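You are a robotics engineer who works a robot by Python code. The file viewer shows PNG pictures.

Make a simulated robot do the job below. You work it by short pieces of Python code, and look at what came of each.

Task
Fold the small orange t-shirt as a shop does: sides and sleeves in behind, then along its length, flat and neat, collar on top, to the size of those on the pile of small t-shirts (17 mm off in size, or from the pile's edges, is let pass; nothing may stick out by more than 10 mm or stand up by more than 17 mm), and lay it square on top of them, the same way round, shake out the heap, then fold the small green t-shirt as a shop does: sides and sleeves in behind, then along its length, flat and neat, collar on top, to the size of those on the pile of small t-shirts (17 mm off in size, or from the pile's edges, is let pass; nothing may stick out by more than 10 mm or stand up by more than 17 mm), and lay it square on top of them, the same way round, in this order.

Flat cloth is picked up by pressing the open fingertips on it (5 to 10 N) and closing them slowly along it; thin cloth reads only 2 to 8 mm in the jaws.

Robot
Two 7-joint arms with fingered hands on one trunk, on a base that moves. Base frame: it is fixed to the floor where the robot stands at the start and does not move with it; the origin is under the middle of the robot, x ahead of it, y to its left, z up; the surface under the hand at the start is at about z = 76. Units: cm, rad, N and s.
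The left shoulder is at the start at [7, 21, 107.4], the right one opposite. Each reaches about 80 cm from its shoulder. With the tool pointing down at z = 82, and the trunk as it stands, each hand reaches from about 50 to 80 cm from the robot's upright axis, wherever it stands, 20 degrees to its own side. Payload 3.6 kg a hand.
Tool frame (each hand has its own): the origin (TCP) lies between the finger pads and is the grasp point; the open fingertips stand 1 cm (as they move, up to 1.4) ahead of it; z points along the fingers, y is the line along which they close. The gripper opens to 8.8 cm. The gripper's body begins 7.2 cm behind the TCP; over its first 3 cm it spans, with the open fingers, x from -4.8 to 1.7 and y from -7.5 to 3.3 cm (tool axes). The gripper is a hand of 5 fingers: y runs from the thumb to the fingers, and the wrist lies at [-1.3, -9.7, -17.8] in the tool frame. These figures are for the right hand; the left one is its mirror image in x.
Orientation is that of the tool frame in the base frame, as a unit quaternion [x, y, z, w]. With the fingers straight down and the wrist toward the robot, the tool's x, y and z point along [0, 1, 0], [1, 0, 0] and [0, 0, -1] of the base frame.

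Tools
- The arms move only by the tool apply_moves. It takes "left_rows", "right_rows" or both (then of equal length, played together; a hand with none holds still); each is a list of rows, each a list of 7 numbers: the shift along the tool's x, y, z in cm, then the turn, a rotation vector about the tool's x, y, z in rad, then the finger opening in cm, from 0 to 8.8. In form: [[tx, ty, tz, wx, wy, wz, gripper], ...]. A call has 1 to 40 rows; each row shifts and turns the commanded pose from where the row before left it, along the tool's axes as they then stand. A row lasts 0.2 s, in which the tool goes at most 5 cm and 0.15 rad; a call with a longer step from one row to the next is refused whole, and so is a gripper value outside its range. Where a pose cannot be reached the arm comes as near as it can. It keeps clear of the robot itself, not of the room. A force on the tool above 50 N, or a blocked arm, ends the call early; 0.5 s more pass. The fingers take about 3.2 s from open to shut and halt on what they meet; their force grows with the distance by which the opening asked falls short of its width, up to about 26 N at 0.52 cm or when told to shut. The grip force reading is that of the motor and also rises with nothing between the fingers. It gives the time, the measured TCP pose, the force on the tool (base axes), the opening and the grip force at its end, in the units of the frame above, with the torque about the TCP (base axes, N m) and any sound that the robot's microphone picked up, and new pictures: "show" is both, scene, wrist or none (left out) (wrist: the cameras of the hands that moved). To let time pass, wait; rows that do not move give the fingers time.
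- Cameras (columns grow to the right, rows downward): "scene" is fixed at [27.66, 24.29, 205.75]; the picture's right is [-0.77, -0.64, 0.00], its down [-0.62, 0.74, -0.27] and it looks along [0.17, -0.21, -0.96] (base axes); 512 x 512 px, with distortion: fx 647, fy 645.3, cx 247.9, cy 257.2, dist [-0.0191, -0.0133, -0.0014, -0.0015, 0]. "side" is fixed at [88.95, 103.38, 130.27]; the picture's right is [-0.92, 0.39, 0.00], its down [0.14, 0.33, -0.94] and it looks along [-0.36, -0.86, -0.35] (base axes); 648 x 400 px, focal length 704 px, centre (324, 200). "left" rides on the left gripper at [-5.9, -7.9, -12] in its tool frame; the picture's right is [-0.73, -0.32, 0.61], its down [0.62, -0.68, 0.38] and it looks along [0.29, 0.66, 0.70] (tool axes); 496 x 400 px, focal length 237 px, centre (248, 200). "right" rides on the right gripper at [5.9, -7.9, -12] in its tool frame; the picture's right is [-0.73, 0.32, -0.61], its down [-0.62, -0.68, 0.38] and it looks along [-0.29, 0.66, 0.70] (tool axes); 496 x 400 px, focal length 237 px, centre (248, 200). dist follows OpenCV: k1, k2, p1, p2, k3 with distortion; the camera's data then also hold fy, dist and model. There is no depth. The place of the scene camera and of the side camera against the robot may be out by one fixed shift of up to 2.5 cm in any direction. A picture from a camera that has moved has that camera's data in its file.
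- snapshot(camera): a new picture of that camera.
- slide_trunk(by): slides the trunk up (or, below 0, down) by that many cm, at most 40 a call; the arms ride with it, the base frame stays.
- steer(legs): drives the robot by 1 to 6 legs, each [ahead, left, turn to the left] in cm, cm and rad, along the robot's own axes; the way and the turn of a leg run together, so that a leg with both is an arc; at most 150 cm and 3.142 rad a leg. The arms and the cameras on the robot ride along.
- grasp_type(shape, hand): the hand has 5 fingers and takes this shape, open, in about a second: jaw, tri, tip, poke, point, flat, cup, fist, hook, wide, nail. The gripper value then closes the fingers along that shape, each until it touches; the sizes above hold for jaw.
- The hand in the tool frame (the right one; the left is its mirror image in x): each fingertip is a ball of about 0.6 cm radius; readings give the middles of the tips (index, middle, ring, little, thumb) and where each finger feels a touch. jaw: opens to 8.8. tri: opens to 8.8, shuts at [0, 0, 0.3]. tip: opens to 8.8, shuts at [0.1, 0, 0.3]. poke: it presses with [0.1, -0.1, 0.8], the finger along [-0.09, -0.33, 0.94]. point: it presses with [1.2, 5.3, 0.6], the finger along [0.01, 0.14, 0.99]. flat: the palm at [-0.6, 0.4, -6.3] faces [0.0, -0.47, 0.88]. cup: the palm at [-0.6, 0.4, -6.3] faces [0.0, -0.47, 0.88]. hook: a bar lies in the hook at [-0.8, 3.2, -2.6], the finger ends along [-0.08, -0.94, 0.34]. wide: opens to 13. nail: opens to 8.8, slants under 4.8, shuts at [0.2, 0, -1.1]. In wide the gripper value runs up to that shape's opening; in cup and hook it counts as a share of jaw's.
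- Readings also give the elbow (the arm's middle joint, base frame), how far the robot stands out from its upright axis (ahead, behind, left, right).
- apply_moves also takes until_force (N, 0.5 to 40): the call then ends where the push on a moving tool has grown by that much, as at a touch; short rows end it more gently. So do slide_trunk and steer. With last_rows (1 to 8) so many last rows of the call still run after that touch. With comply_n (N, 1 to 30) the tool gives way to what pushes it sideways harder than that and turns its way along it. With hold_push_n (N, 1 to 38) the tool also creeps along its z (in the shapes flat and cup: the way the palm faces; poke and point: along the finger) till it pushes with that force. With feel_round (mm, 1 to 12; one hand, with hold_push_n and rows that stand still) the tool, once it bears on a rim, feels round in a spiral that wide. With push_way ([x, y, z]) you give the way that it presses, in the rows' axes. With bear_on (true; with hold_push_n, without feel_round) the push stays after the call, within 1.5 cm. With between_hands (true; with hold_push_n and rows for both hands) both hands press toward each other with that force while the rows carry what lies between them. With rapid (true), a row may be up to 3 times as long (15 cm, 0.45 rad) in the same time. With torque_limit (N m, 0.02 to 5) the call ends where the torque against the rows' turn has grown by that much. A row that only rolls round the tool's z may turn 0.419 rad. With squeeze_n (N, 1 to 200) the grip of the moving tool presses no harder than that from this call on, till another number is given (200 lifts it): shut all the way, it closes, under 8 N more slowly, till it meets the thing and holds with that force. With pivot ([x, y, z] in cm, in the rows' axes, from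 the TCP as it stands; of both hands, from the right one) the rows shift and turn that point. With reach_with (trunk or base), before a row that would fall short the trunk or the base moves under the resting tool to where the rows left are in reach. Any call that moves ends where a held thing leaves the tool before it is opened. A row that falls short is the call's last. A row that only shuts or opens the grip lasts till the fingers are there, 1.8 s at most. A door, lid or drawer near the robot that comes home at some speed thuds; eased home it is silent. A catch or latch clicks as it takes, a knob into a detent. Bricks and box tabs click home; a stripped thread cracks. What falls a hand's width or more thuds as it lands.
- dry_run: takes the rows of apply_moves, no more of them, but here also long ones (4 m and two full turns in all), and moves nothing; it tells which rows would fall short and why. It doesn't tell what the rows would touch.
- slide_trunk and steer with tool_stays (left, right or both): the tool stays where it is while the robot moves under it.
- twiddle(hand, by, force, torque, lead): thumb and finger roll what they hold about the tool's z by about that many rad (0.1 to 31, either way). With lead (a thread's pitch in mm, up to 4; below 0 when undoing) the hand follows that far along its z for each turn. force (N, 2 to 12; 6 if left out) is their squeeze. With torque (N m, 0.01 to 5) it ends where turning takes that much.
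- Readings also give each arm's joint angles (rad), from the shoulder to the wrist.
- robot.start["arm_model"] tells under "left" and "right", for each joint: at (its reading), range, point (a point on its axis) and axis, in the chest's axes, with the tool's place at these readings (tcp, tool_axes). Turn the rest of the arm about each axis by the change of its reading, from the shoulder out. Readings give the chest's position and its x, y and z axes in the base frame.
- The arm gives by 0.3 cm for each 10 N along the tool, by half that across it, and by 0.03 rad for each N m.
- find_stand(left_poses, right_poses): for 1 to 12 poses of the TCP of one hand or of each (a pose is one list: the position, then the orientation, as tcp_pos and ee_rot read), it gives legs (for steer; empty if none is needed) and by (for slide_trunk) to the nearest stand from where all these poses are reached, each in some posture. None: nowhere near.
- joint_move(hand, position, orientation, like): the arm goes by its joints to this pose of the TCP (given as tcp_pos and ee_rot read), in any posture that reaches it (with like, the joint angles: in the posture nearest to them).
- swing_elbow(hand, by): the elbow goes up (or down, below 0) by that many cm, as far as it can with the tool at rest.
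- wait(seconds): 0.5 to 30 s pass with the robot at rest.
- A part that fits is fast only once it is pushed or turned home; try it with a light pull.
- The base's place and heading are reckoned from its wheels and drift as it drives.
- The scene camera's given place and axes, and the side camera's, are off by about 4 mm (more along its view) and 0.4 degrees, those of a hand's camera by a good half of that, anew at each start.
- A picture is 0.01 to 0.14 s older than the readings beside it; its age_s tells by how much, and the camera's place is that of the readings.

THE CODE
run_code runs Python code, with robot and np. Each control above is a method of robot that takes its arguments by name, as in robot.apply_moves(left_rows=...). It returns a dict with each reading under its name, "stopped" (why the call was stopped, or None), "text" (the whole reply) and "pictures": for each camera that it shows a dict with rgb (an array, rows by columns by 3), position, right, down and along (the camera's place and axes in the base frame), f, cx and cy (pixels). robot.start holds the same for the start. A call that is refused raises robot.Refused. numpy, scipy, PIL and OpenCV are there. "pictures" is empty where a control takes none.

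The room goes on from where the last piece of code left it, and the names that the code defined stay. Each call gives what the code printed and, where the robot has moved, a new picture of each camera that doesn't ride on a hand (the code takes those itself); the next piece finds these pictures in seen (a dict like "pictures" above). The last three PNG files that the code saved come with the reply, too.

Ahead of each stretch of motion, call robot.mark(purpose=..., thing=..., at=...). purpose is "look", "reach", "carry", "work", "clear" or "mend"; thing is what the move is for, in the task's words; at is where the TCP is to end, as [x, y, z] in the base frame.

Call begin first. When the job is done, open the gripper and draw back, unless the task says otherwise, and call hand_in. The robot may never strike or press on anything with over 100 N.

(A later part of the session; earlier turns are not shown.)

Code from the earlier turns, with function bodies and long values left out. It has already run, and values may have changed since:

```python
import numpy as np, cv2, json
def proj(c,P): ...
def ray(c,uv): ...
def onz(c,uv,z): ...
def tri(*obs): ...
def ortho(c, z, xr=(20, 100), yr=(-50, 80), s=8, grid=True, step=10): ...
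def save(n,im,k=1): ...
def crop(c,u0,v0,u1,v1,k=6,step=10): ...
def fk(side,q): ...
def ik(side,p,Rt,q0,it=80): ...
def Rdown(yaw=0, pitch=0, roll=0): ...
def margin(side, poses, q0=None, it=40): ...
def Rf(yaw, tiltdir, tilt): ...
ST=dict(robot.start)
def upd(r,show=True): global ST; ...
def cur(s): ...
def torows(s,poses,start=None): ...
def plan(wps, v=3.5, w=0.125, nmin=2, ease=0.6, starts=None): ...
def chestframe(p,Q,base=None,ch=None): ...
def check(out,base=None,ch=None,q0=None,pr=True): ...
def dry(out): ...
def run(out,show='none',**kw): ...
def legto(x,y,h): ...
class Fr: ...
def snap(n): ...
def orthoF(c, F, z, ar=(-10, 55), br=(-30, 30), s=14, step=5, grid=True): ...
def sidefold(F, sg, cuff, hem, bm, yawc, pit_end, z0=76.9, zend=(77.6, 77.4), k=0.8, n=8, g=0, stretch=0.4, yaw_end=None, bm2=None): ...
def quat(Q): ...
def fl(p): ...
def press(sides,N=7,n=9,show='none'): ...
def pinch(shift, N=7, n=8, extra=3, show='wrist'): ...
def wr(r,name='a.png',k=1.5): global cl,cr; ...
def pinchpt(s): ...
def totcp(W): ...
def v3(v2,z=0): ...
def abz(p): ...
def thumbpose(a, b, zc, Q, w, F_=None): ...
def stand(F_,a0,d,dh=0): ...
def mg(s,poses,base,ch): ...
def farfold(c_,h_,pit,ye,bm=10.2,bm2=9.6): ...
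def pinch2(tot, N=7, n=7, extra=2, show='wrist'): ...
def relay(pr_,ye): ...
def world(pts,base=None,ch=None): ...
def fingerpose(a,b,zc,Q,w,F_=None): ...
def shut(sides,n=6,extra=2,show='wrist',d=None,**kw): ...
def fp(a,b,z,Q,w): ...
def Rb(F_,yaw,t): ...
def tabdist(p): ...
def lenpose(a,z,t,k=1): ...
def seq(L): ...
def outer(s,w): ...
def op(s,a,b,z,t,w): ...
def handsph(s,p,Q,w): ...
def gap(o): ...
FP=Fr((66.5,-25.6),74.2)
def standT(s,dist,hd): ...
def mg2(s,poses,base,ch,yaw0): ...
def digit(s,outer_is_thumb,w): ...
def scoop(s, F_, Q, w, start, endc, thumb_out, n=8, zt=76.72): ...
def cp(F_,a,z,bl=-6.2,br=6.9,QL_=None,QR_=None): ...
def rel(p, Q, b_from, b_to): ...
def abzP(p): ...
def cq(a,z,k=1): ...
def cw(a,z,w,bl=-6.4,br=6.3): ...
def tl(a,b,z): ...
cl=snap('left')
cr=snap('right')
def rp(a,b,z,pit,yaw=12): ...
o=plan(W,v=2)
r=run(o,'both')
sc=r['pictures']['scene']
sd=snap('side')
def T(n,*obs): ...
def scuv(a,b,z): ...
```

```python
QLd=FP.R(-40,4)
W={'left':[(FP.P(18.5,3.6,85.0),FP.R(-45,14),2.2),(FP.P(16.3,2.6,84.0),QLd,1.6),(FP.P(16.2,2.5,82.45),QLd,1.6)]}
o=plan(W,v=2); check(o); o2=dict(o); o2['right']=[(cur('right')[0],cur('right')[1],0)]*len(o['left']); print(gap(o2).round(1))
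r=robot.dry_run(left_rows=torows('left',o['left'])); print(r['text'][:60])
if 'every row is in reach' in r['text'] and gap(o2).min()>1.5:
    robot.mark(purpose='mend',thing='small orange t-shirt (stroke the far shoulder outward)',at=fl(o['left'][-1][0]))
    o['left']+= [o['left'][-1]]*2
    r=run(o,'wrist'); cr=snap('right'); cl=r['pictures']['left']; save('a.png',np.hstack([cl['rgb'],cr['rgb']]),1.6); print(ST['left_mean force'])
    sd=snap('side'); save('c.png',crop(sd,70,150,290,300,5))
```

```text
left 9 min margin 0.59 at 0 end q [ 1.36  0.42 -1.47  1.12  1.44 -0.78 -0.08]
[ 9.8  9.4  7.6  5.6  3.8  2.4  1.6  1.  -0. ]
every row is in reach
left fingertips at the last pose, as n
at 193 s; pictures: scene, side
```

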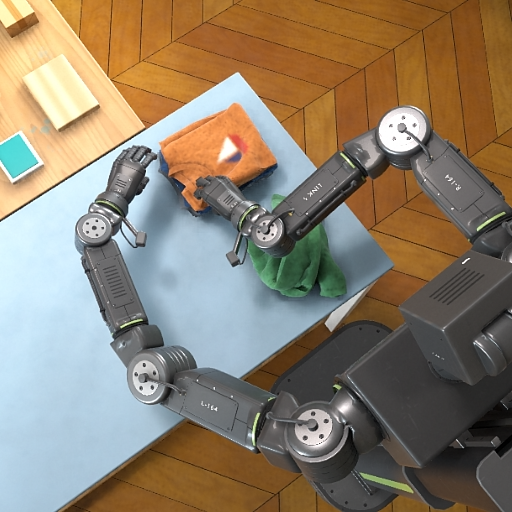

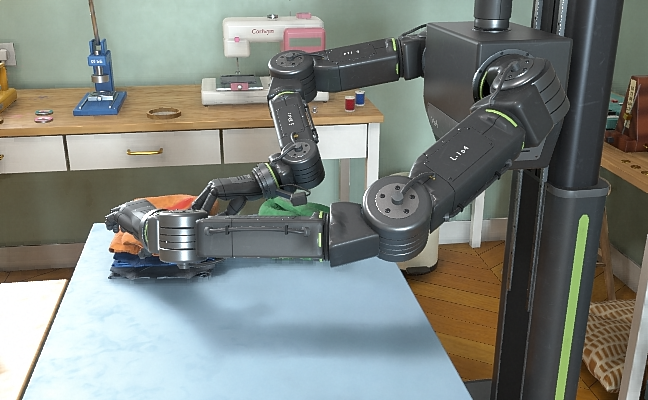

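```python
for yaw in (-50,-56,-62,-68):
  for pit in (0,6,12):
    Q=FP.R(yaw,pit)
    W={'left':[(FP.P(18.5,3.6,85.0),FP.R((yaw-58)/2,pit+10),2.2),(FP.P(16.5,2.7,84.0),Q,1.6),(FP.P(16.4,2.6,82.45),Q,1.6),(FP.P(17.4,5.2,82.45),Q,1.6)]}
    o=plan(W,v=2); m,q=check(o,pr=False)['left']; o2=dict(o); o2['right']=[(cur('right')[0]+np.r_[FP.a[:2],0]*.9,cur('right')[1],0)]*len(o['left']); print(yaw,pit,m.min().round(2),gap(o2).min().round(1))
```

```text
-50 0 0.46 1.1
-50 6 0.53 0.4
-50 12 0.58 0.1
-56 0 0.39 1.6
-56 6 0.46 1.2
-56 12 0.51 1.2
-62 0 0.16 2.3
-62 6 0.36 2.2
-62 12 0.4 2.4
-68 0 -0.85 3.1
-68 6 -0.49 3.3
-68 12 0.16 3.7
at 193 s; pictures: none, as the robot has not moved
```

```python
QLd=FP.R(-63,9)
W={'left':[(FP.P(18.5,3.6,85.0),FP.R(-61,18),2.2),(FP.P(16.5,2.7,84.0),QLd,1.6),(FP.P(16.4,2.6,82.4),QLd,1.6)]}
o=plan(W,v=2)
r=robot.dry_run(left_rows=torows('left',o['left'])); print(r['text'][:60])
if 'every row is in reach' in r['text']:
    robot.mark(purpose='mend',thing='small orange t-shirt (stroke the far shoulder outward)',at=fl(o['left'][-1][0]))
    o['left']+= [o['left'][-1]]*2
    r=run(o,'wrist'); cr=snap('right'); cl=r['pictures']['left']; save('a.png',np.hstack([cl['rgb'],cr['rgb']]),1.6); print(ST['left_mean force'])
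    sd=snap('side'); save('c.png',crop(sd,70,150,290,300,5)); print(r['text'])
```

```text
every row is in reach
left fingertips at the last pose, as n
t=195.0 stopped=None base=[6.58, -1.94, -0.221] chest=[7.05, -2.05, 108.0]
  left [73.53, -10.56, 82.4] F [0.2, -0.4, 1.8] w 1.69 gf 0.2 q [ 1.32  0.35 -1.35  0.85  1.91 -0.92 -0.9 ]
  right [64.41, -7.17, 83.93] F [-0.1, 0.2, -0.6] w 0.23 gf 25.9 q [ 1.45  0.19 -1.91  1.73  0.1  -1.34  1.85]
[0.36, -0.5, 1.46]
clock: 195.0
left_tcp_pos: [73.53, -10.56, 82.4]
left_ee_rot: [0.992, 0.098, 0.006, 0.079]
left_force: [0.2, -0.4, 1.8]
left_mean force: [0.36, -0.5, 1.46]
left_moment: [0.16, 0.03, 0.02]
left_width: 1.69
left_finger_force: 0.2
left_shape: jaw
left_fingertips: [[-0.49, 1.29, 0.28], [0.84, 1.44, 0.27], [2.4, 1.48, -0.02], [3.62, 1.6, -1.04], [-0.01, -1.42, 0.19]]
left_joint angles: [1.318, 0.351, -1.351, 0.853, 1.906, -0.922, -0.897]
left_elbow: [48.0, 18.4, 101.2]
right_tcp_pos: [64.41, -7.17, 83.93]
right_ee_rot: [0.698, 0.655, 0.199, 0.212]
right_force: [-0.1, 0.2, -0.6]
right_mean force: [-0.14, 0.39, -0.44]
right_moment: [0.01, -0.02, -0.03]
right_width: 0.23
right_finger_force: 25.9
right_shape: jaw
right_fingertips: [[0.52, 0.48, 0.17], [-1.09, 1.45, 0.5], [-2.24, 0.57, -0.04], [-3.58, 0.37, -1.01], [-0.5, 0.64, -0.33]]
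right_joint angles: [1.452, 0.187, -1.906, 1.728, 0.098, -1.344, 1.847]
right_elbow: [37.9, -33.5, 103.4]
left joints allow a turn about the tool's z of: [0.175, -0.524]
trunk travel left (down, up): [-61.6, 32.4]
robot x, y, heading: [6.58, -1.94, -0.221]
stands out: [73.0, 27.0, 36.0, 30.0]
chest position: [7.05, -2.05, 108.0]
chest axes: [[0.9764, -0.2158, -0.0036], [0.2158, 0.9764, -0.0005], [0.0036, -0.0003, 1.0]]
stops so far: 2
at 195 s; pictures: scene, side, a.png, c.png
```

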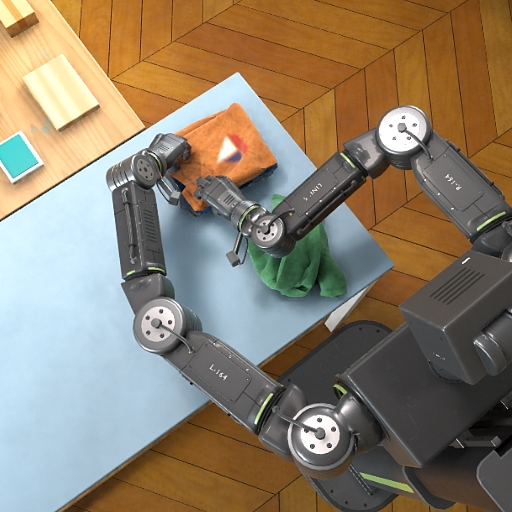

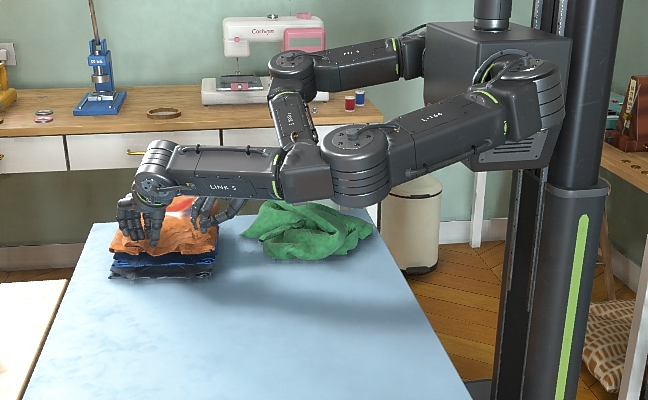

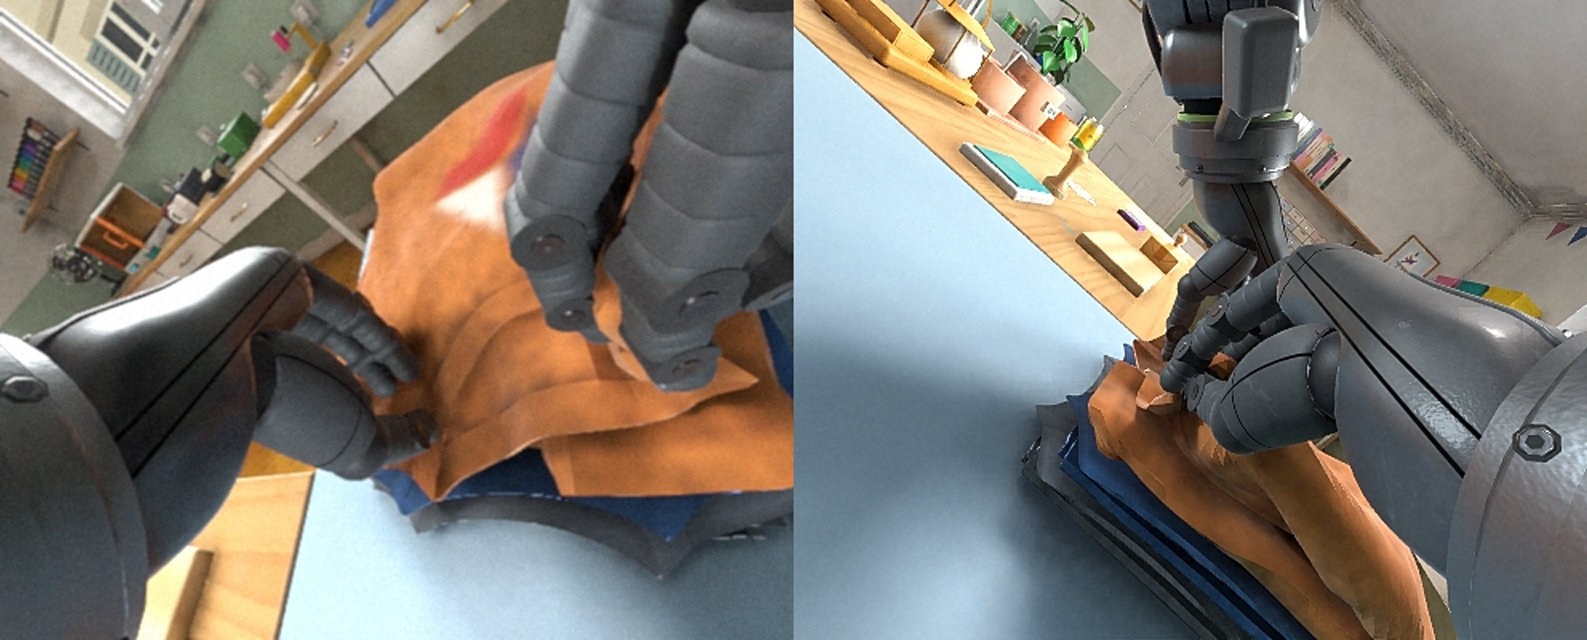

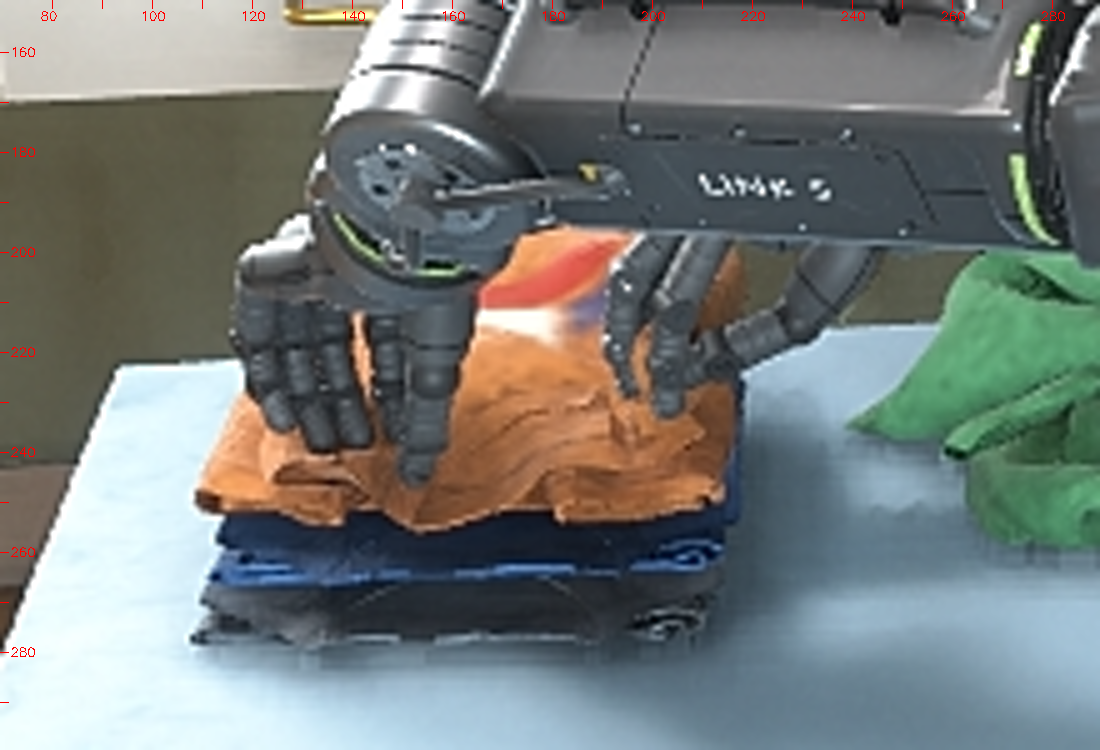

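```python
T('near neck',(cl,(473,238)),(cr,(214,252)))
T('near neck side',(cl,(473,238)),(sd,(209.5,237)))
W={'left':[(FP.P(16.9,3.8,82.45),QLd,1.6),(FP.P(17.4,5.0,82.6),QLd,1.6)],'right':[rp(17.9,-6.5,84.3,34),rp(18.3,-6.4,84.1,34)]}
o=plan(W,v=.7); print(len(o['left']),gap(o).min())
robot.mark(purpose='mend',thing='small orange t-shirt (stroke the top half square)',at=fl(o['left'][-1][0]))
r=run(o,'both'); wr(r,'a.png',1.6); sc=r['pictures']['scene']
sd=snap('side'); save('c.png',crop(sd,70,150,290,300,5)); save('b.png',orthoF(sc,FP,82.5,(-8,30),(-16,16),22))
```

```text
near neck [18.1  -7.5  82.69] [0.08 0.08]
near neck side [17.43 -7.6  81.31] [0.03 0.03]
6 3.251860697018327
t=197.6 stopped=None base=[6.58, -1.94, -0.221] chest=[7.06, -2.06, 108.0]
  left [76.05, -10.16, 82.54] F [-0.2, -0.6, 0.7] w 1.69 gf 0.0 q [ 1.34  0.23 -1.29  0.56  1.95 -1.01 -1.07]
  right [64.8, -6.16, 83.76] F [-0.1, 0.1, -0.5] w 0.23 gf 25.8 q [ 1.44  0.15 -1.9   1.69  0.1  -1.34  1.84]
at 199 s; pictures: scene, side, a.png, c.png, b.png
```

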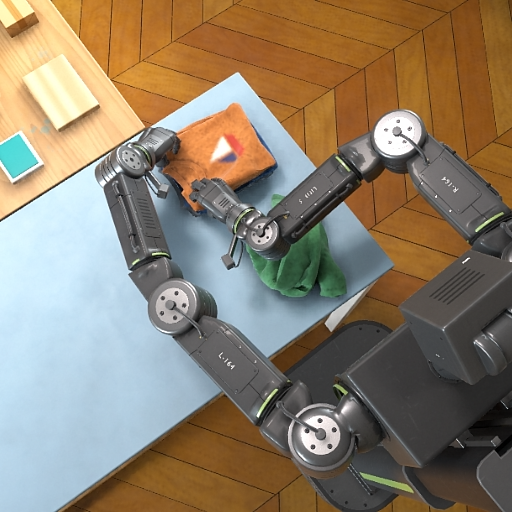

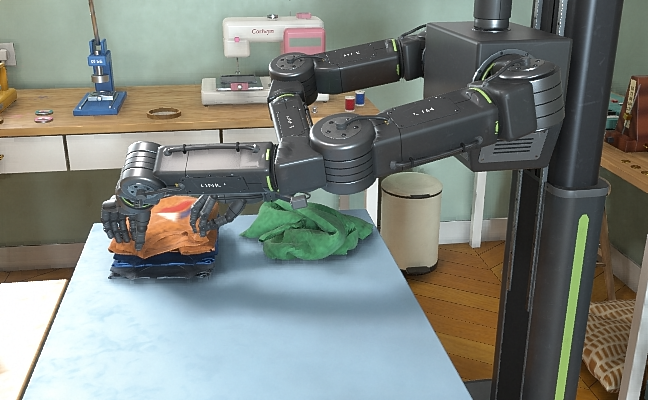

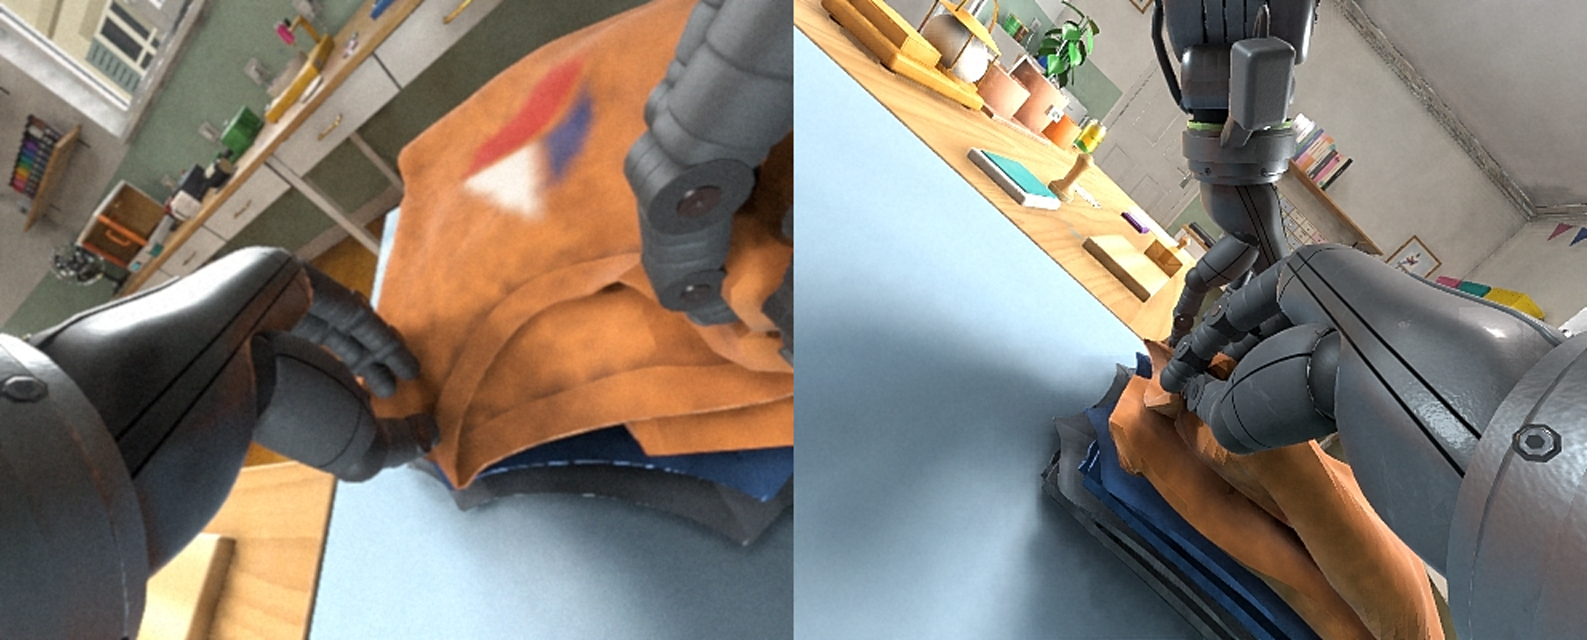

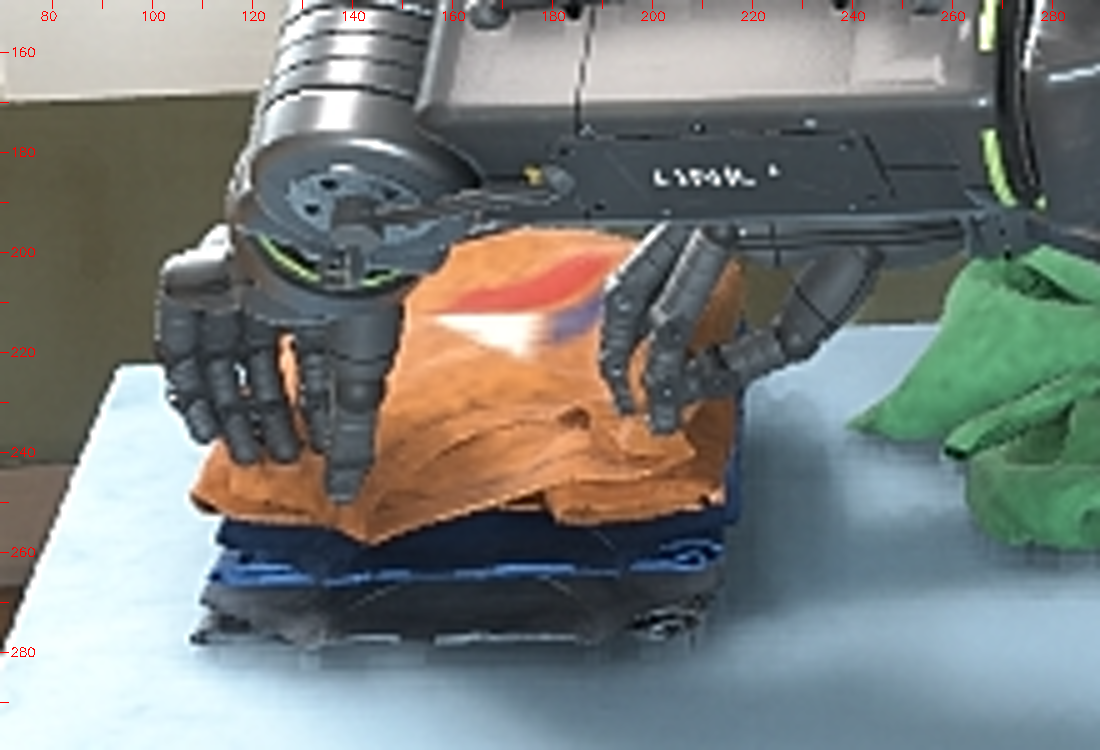

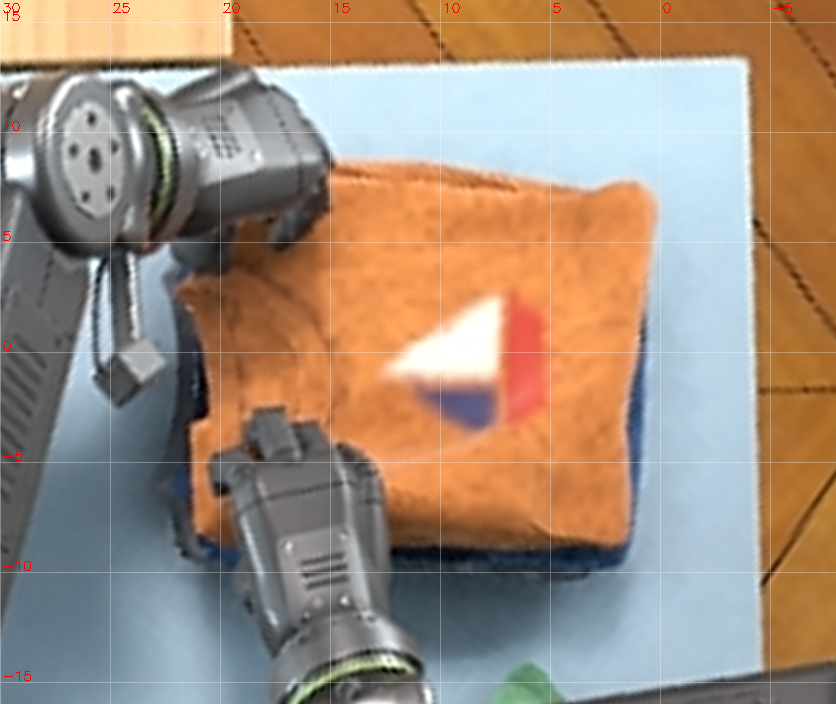

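```python
save('a.png',crop(cl,230,0,496,200,5))
save('b.png',crop(sc,160,90,290,220,8))
for uv in ((175,195.5),(195,196.5),(160,198),(214,202)):
    o_,d_=ray(sd,uv); 
    print(uv,[abzP(o_+d_*((a-FP.ab(o_)[0])/(d_[:2]@FP.a[:2]))).round(1) for a in (0,2,4,6)])
for uv in ((108,276),(112,262),(130,277)): 
    o_,d_=ray(sd,uv); print(uv,[abzP(o_+d_*((a-FP.ab(o_)[0])/(d_[:2]@FP.a[:2]))).round(1) for a in (19,20.5)])
```

```text
(175, 195.5) [array([-0. , -0.6, 82.8]), array([ 2. , -0.8, 83.6]), array([ 4. , -1. , 84.3]), array([ 6. , -1.2, 85. ])]
(195, 196.5) [array([-0. , -4.4, 82.5]), array([ 2. , -4.6, 83.2]), array([ 4. , -4.7, 83.9]), array([ 6. , -4.8, 84.7])]
(160, 198) [array([ 0. ,  2.2, 82.5]), array([ 2. ,  2. , 83.2]), array([ 4. ,  1.8, 83.9]), array([ 6. ,  1.5, 84.7])]
(214, 202) [array([-0. , -8. , 81.1]), array([ 2. , -8.1, 81.9]), array([ 4. , -8.2, 82.7]), array([ 6. , -8.3, 83.4])]
(108, 276) [array([19. ,  9.7, 75.7]), array([20.5,  9.4, 76.4])]
(112, 262) [array([19. ,  8.8, 78.3]), array([20.5,  8.5, 79. ])]
(130, 277) [array([19. ,  6.1, 75.3]), array([20.5,  5.9, 76. ])]
at 199 s; pictures: a.png, b.png
```

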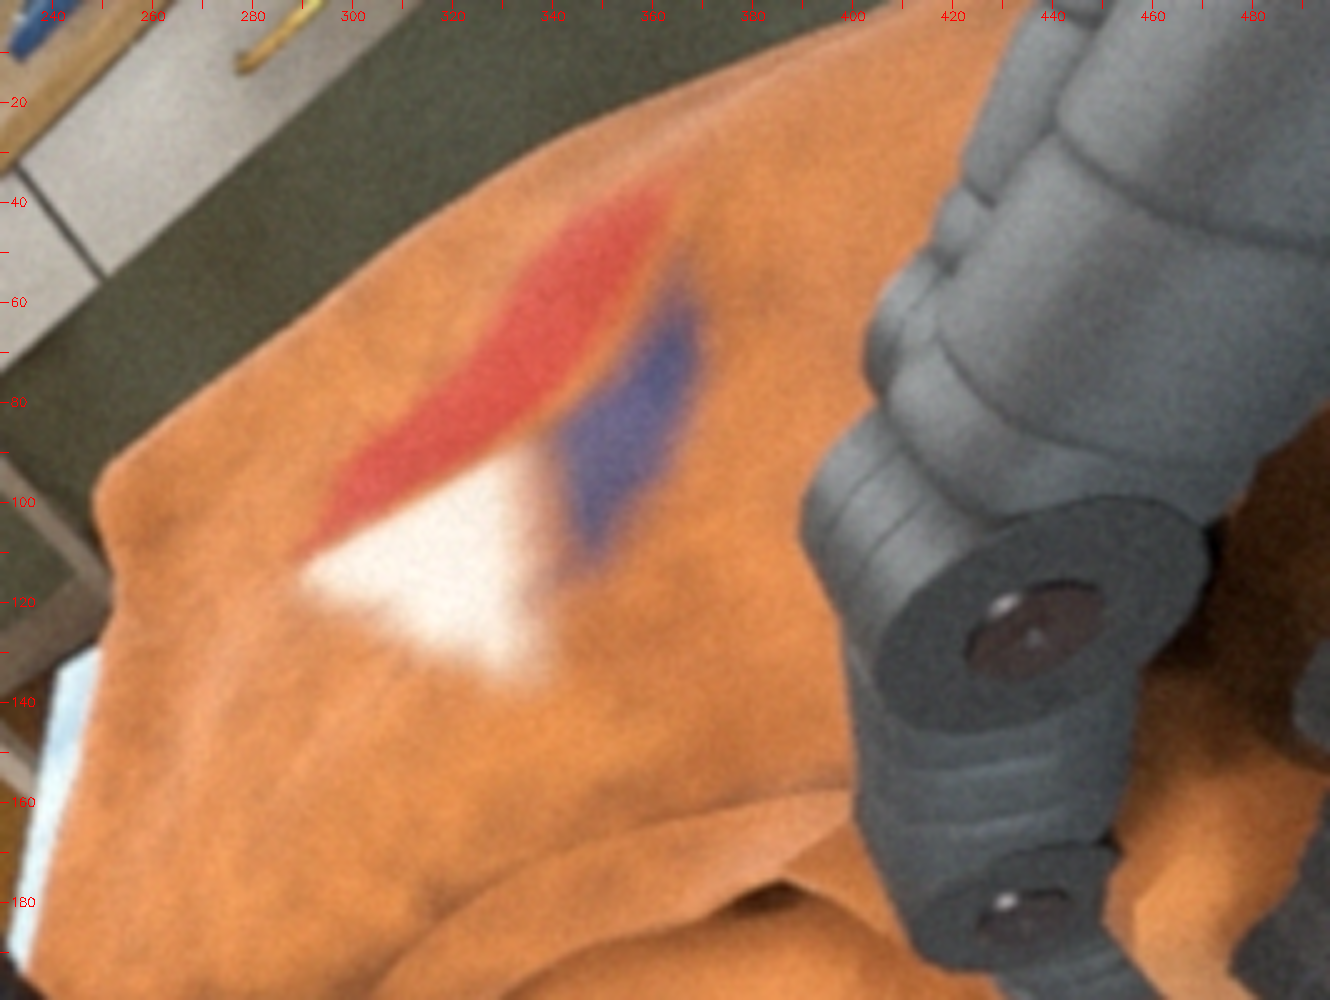

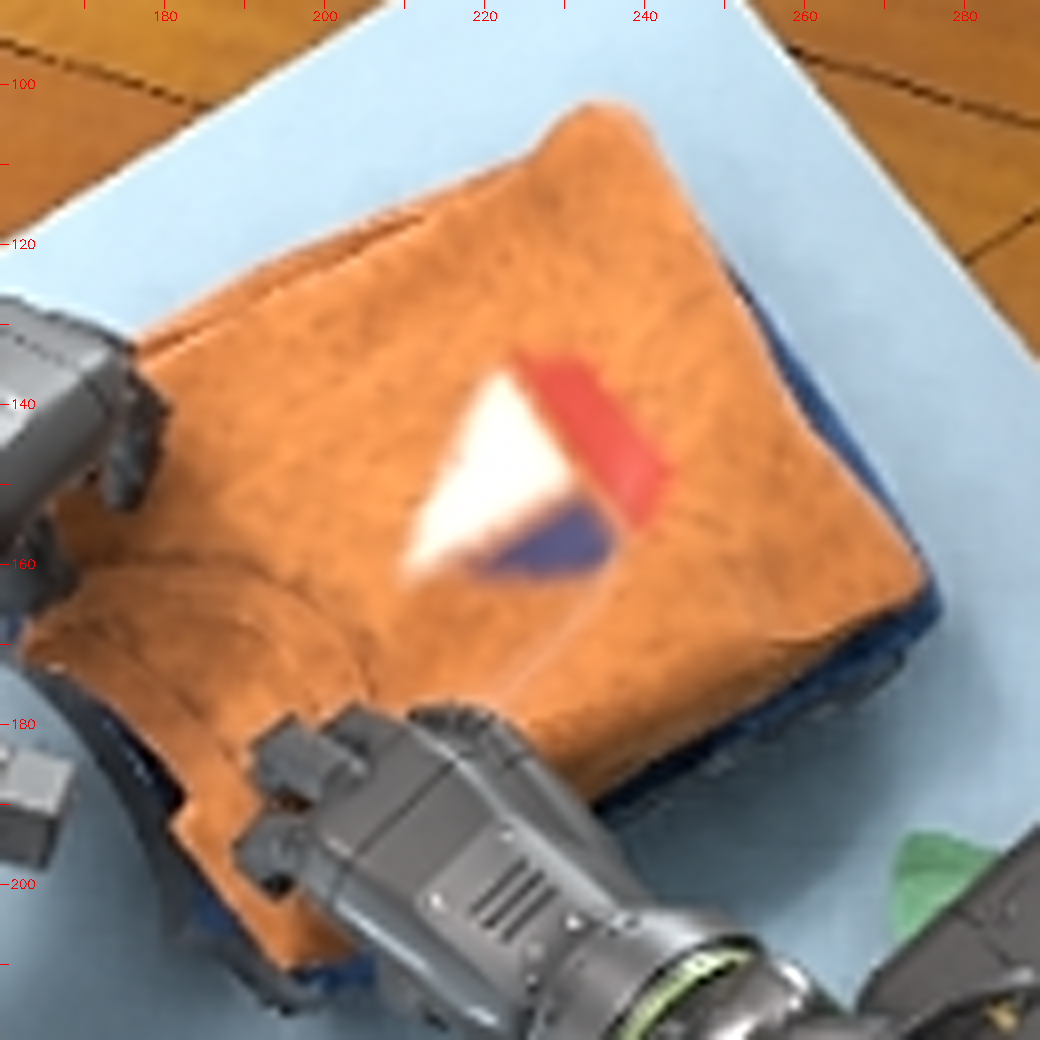

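```python
def scfix(c):
    c2=dict(c); c2['position']=np.array(c['position'])-1.2*np.r_[FP.a[:2],0]+.15*np.r_[FP.b[:2],0]; return c2
s2=scfix(sc)
T('white far corner',(cl,(289,115)),(s2,(222,135.5)))
T('white tip',(cl,(336,138)),(s2,(210,162)))
T('white base',(cl,(335,87)),(s2,(231,149)))
T('blue near',(cl,(368,52)),(s2,(236.5,157.5)))
T('red near',(cl,(364,34)),(s2,(243.5,149)))
T('far fold corner',(cl,(250,96)),(s2,(236,103)))
T('far neck',(cl,(287.5,306)),(s2,(162,170.5)))
T('white far corner side',(cl,(289,115)),(sd,(156.5,213)))
T('white tip side',(cl,(336,138)),(sd,(174,221)))
# silhouette of the fold end: intersect left-camera silhouette rays with planes a=const
for uv in ((290,65),(335,30),(380,11),(405,1)):
    o_,d_=ray(cl,uv); print(uv,[abzP(o_+d_*((a-FP.ab(o_)[0])/(d_[:2]@FP.a[:2]))).round(1) for a in (1,2.5,4)])
```

```text
white far corner [ 6.1   2.75 82.66] [0.08 0.08]
white tip [11.53 -0.98 82.88] [0.03 0.03]
white base [ 6.36 -1.19 82.97] [0.1 0.1]
blue near [ 6.8  -3.85 84.19] [0.07 0.07]
red near [ 4.73 -3.61 84.51] [0.44 0.44]
far fold corner [-0.32  7.37 83.25] [0.35 0.35]
far neck [20.3  4.7 79. ] [0.11 0.11]
white far corner side [ 6.01  2.65 82.16] [0.49 0.49]
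white tip side [10.58 -0.9  81.94] [0.27 0.27]
(290, 65) [array([ 1. ,  2.1, 84. ]), array([ 2.5,  1.6, 84.6]), array([ 4. ,  1.2, 85.2])]
(335, 30) [array([ 1. , -2.2, 84.2]), array([ 2.5, -2.4, 84.8]), array([ 4. , -2.6, 85.4])]
(380, 11) [array([ 1. , -5.3, 83.3]), array([ 2.5, -5.2, 84. ]), array([ 4. , -5.2, 84.6])]
(405, 1) [array([ 1. , -6.8, 82.9]), array([ 2.5, -6.7, 83.6]), array([ 4. , -6.5, 84.2])]
at 199 s; pictures: none, as the robot has not moved
```

```python
Qr=FP.R(12,34)
def rt(a,b,z,w,Q=Qr): return (thumbpose(a,b,z,Q,w,FP),Q,w)
QLv=FP.R(-62,22)
W={'left':[(FP.P(17.4,5.0,84.3),QLd,1.6),(FP.P(19,4.8,85.8),FP.R(-63,12),2.0),(FP.P(22,4,86.8),FP.R(-62,16),2.6),(FP.P(25,3,87),FP.R(-62,20),3.2),(FP.P(27,2,87),QLv,3.5)],
   'right':[rp(18.3,-6.5,82.8,34),rt(18.1,-7.9,82.6,1.0),rt(17.8,-9.4,82.7,2.6),rt(17.6,-11,83.0,3.4),rt(17,-12,85,3.4,FP.R(12,30))]}
o=plan(W,v=1.6); check(o); print(gap(o).min()); r=dry(o)
if 'every row is in reach' in r['text']:
    robot.mark(purpose='clear',thing='small orange t-shirt (let go of the shoulders)',at=fl(o['right'][-1][0]))
    r=run(o,'both'); wr(r,'a.png',1.6); sc=r['pictures']['scene']
    sd=snap('side'); save('c.png',crop(sd,70,150,290,300,5)); save('b.png',orthoF(scfix(sc),FP,82.5,(-8,30),(-16,16),22))
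```

```text
left 12 min margin 0.36 at 11 end q [ 1.18  0.58 -1.    0.93  1.99 -1.05 -1.12]
right 12 min margin 0.08 at 8 end q [ 1.85  0.02 -2.21  1.84  0.44 -1.29  2.2 ]
4.940264598419254
every row is in reach
left fingertips at the last pose, as now bent (base frame): [[75.6, -1.6, 87.3], [76.9, -1.3, 87.3], [78.3, -0.9, 87.5], [79.5, -0.5, 88.5], [75.5, 1.2, 86.3]]
right fingertips at the last pose, as now bent (base frame): [[62.0, -5.5, 86.4], [62.8, -7.3, 86.6], [61.7, -8.4, 86.6], [61.0, -9.7, 87.4], [61.8, -6.6, 86.9]]
t=202.8 stopped=None base=[6.58, -1.94, -0.221] chest=[7.05, -2.0, 107.62]
  left [75.76, -0.16, 87.01] F [0.9, -0.6, 1.6] w 3.48 gf 0.0 q [ 1.25  0.61 -1.15  0.95  2.12 -1.   -1.14]
  right [61.43, -6.11, 86.37] F [0.1, -0.1, -0.3] w 3.07 gf 0.2 q [ 1.64  0.15 -1.98  1.86  0.3  -1.41  1.94]
at 203 s; pictures: scene, side, a.png, c.png, b.png
```

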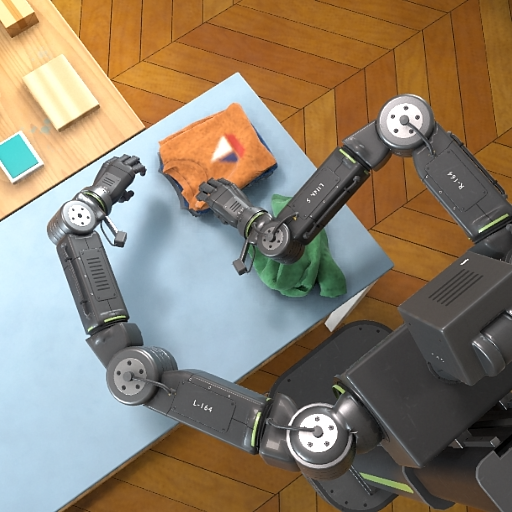

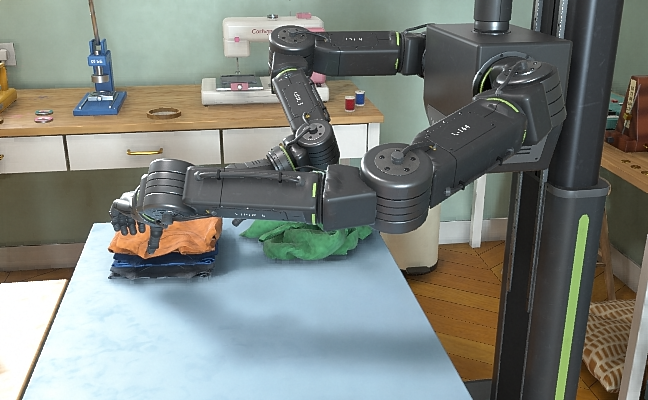

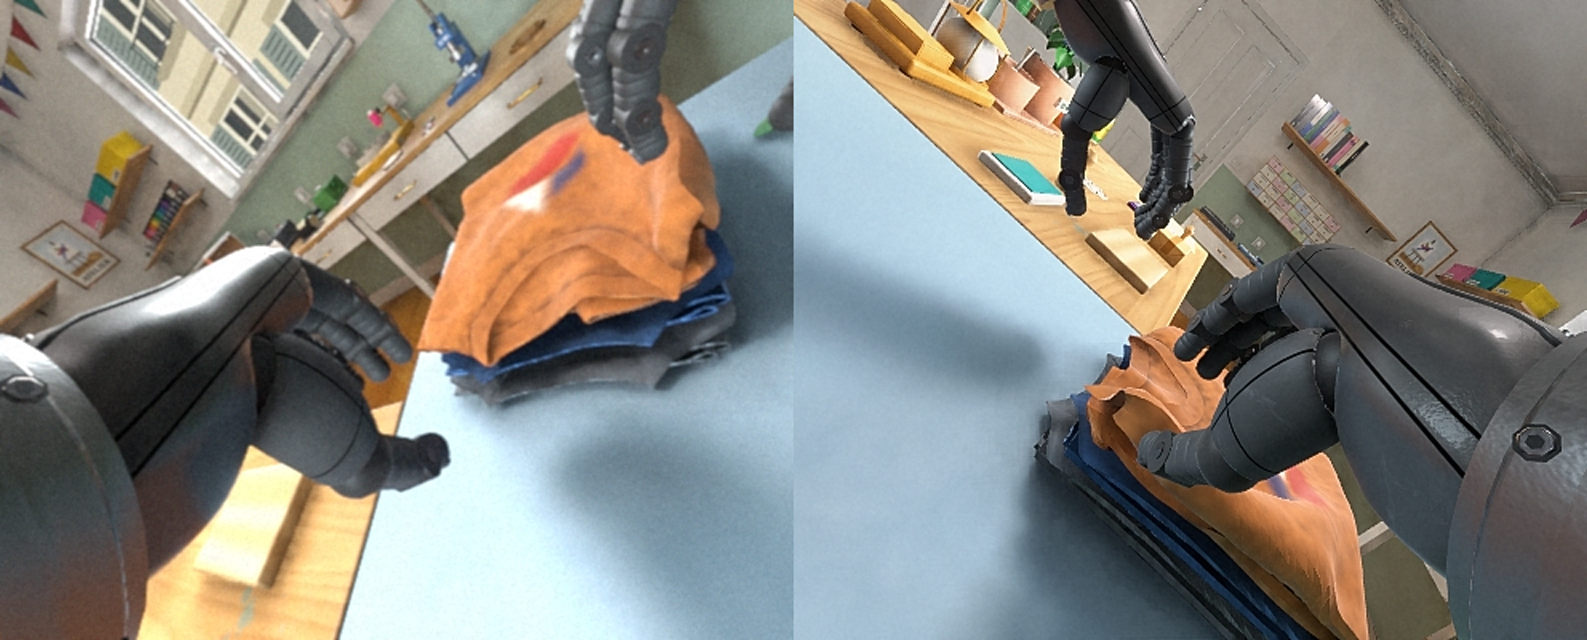

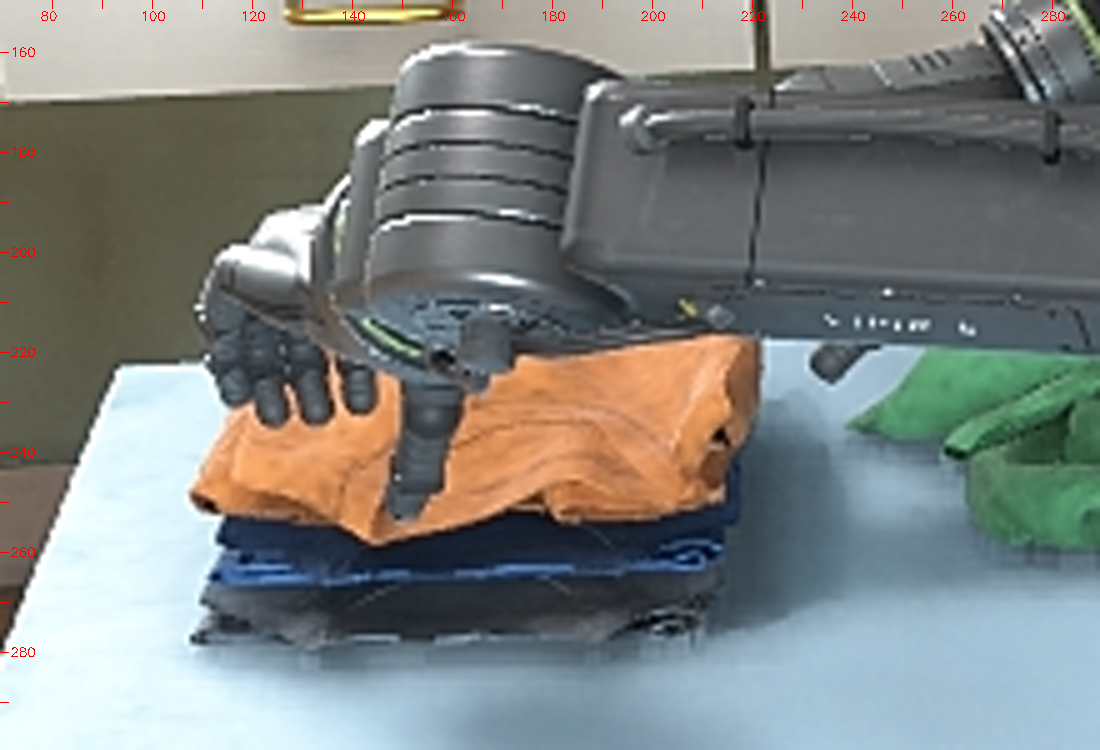

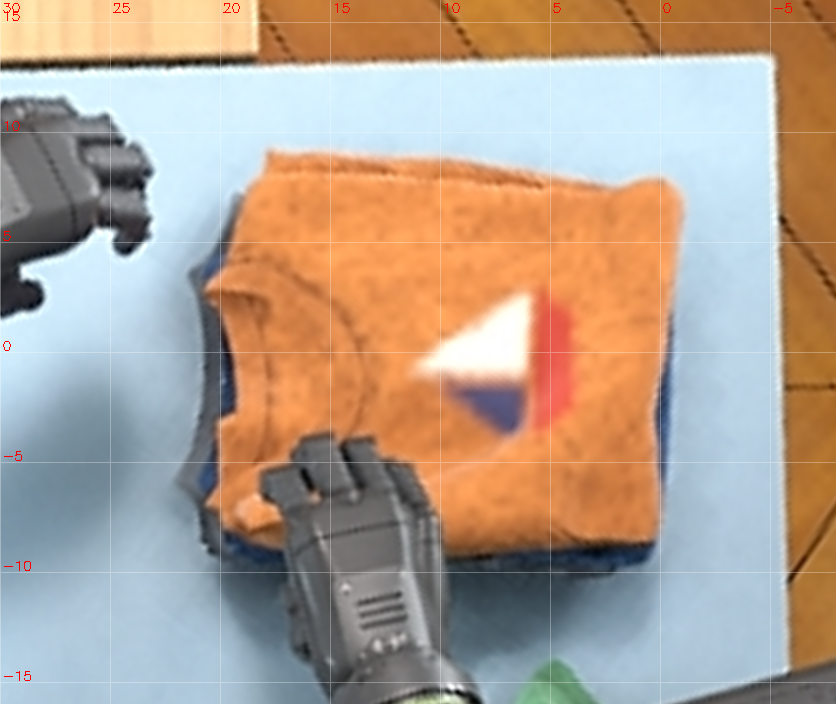

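```python
save('a.png',crop(cl,255,45,475,265,5))
save('b.png',crop(cr,140,190,380,400,5))
```

```text
at 203 s; pictures: a.png, b.png
```

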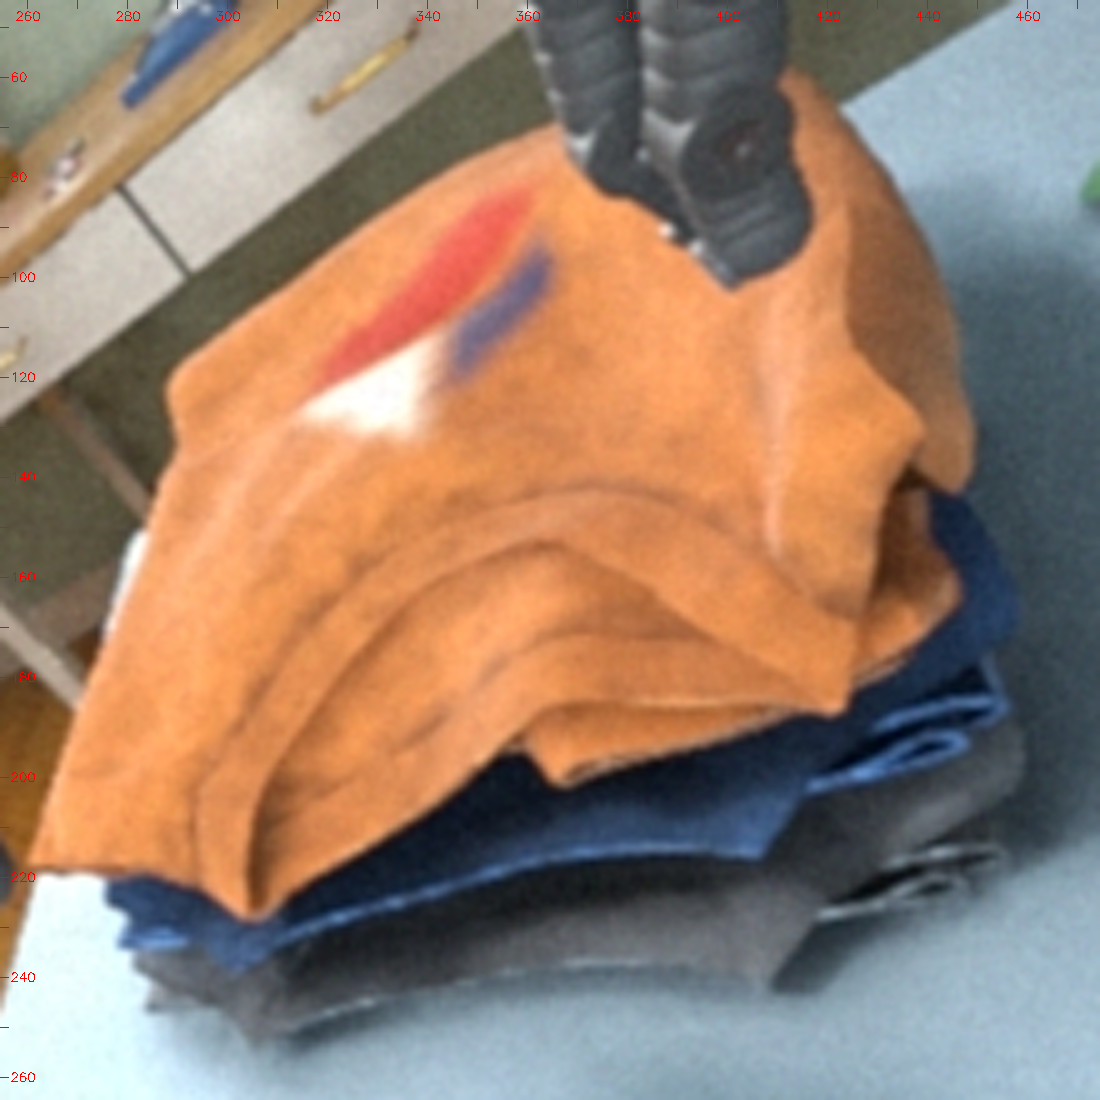

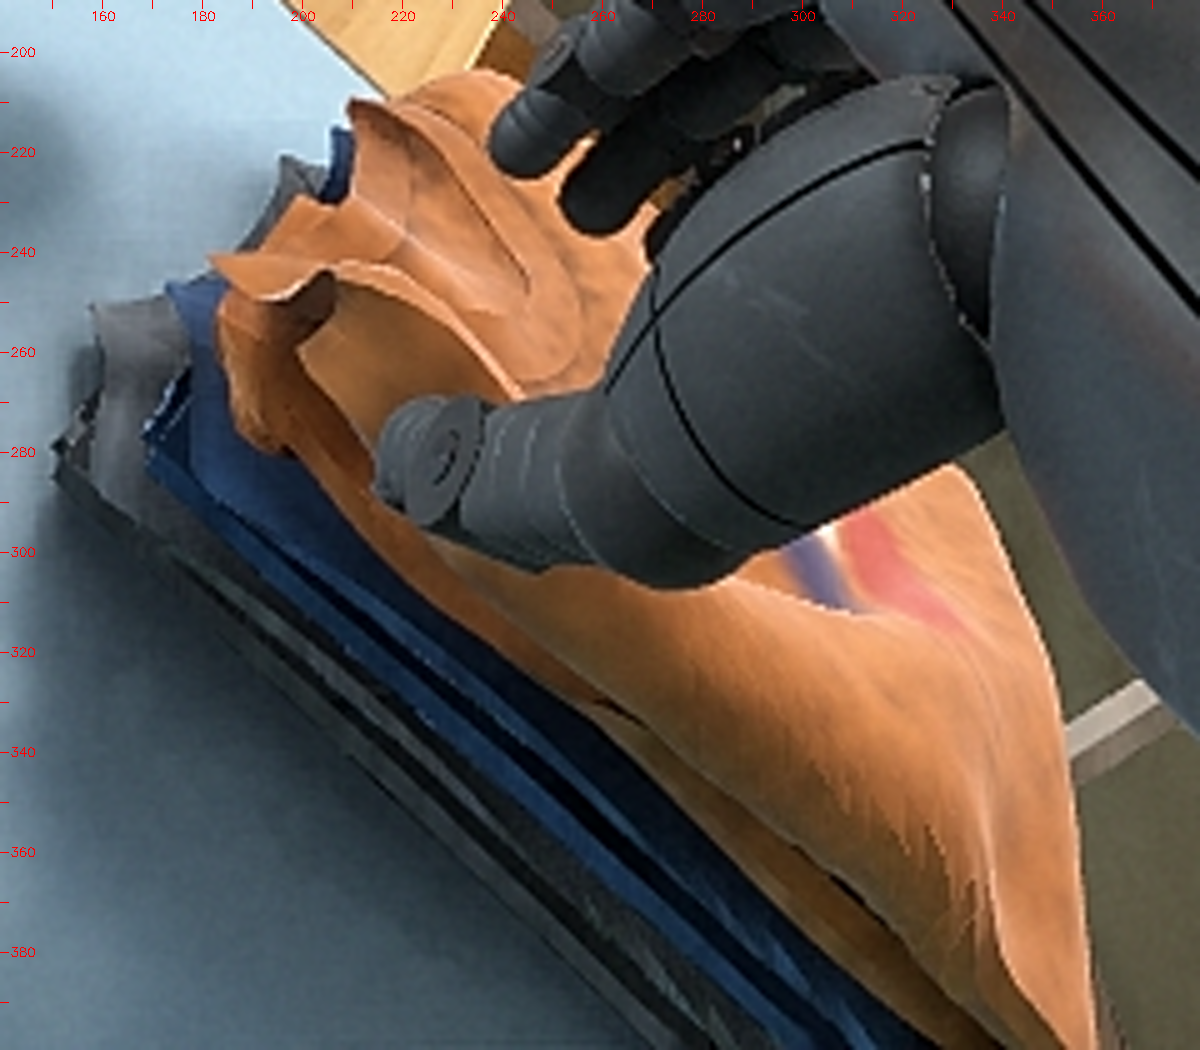

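```python
s2=scfix(sc)
T('near neck',(cl,(422,187)),(cr,(181.5,241)))
T('far neck',(cl,(305,228.5)),(cr,(209,210)))
T('shoulder peak',(cl,(439,130)),(cr,(206,244)))
T('shoulder low',(cl,(447,143)),(cr,(199,259)))
T('hem near corner',(cl,(446,163)),(cr,(194,279)))
T('blue near neck',(cl,(407,216)),(cr,(172.5,246.5)))
T('blue near hem',(cl,(455,187)),(cr,(168,277)))
T('grey near hem',(cl,(454,216)),(cr,(150,280)))
T('blue print',(cl,(364,93)),(cr,(311,311)))
T('red print',(cl,(361,82)),(cr,(333,317)))
T('far fold corner',(cl,(289,120)),(cr,(330,283)))
T('ridge',(cl,(425,108)),(cr,(238,262)))
for uv in ((345,305),(351,340),(357,395)):
    o_,d_=ray(cr,uv); print(uv,[abzP(o_+d_*((a-FP.ab(o_)[0])/(d_[:2]@FP.a[:2]))).round(1) for a in (0,1,2.5,4)])
```

```text
near neck [20.33 -6.27 81.07] [0.11 0.11]
far neck [20.43  3.81 80.45] [0.1 0.1]
shoulder peak [18.84 -8.41 83.78] [0.01 0.01]
shoulder low [18.45 -8.44 82.37] [0.1 0.1]
hem near corner [17.55 -7.82 80.11] [0.25 0.25]
blue near neck [20.56 -4.47 78.78] [0.1 0.1]
blue near hem [19.05 -7.8  78.75] [0.06 0.06]
grey near hem [19.89 -7.   76.6 ] [0.03 0.03]
blue print [ 6.49 -3.95 83.49] [0.1 0.1]
red print [ 4.7  -3.94 84.35] [0.37 0.37]
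far fold corner [ 0.33  7.47 83.62] [0.01 0.01]
ridge [16.19 -8.17 84.23] [0.14 0.14]
(345, 305) [array([-0. ,  2.4, 84.4]), array([ 1. ,  1.1, 84.8]), array([ 2.5, -0.8, 85.4]), array([ 4. , -2.7, 86.1])]
(351, 340) [array([ 0. , -2.4, 83.6]), array([ 1. , -3.4, 84. ]), array([ 2.5, -5. , 84.7]), array([ 4. , -6.6, 85.4])]
(357, 395) [array([-0. , -7.4, 82.4]), array([ 1. , -8.3, 82.9]), array([ 2.5, -9.5, 83.7]), array([  4. , -10.7,  84.4])]
at 203 s; pictures: none, as the robot has not moved
```

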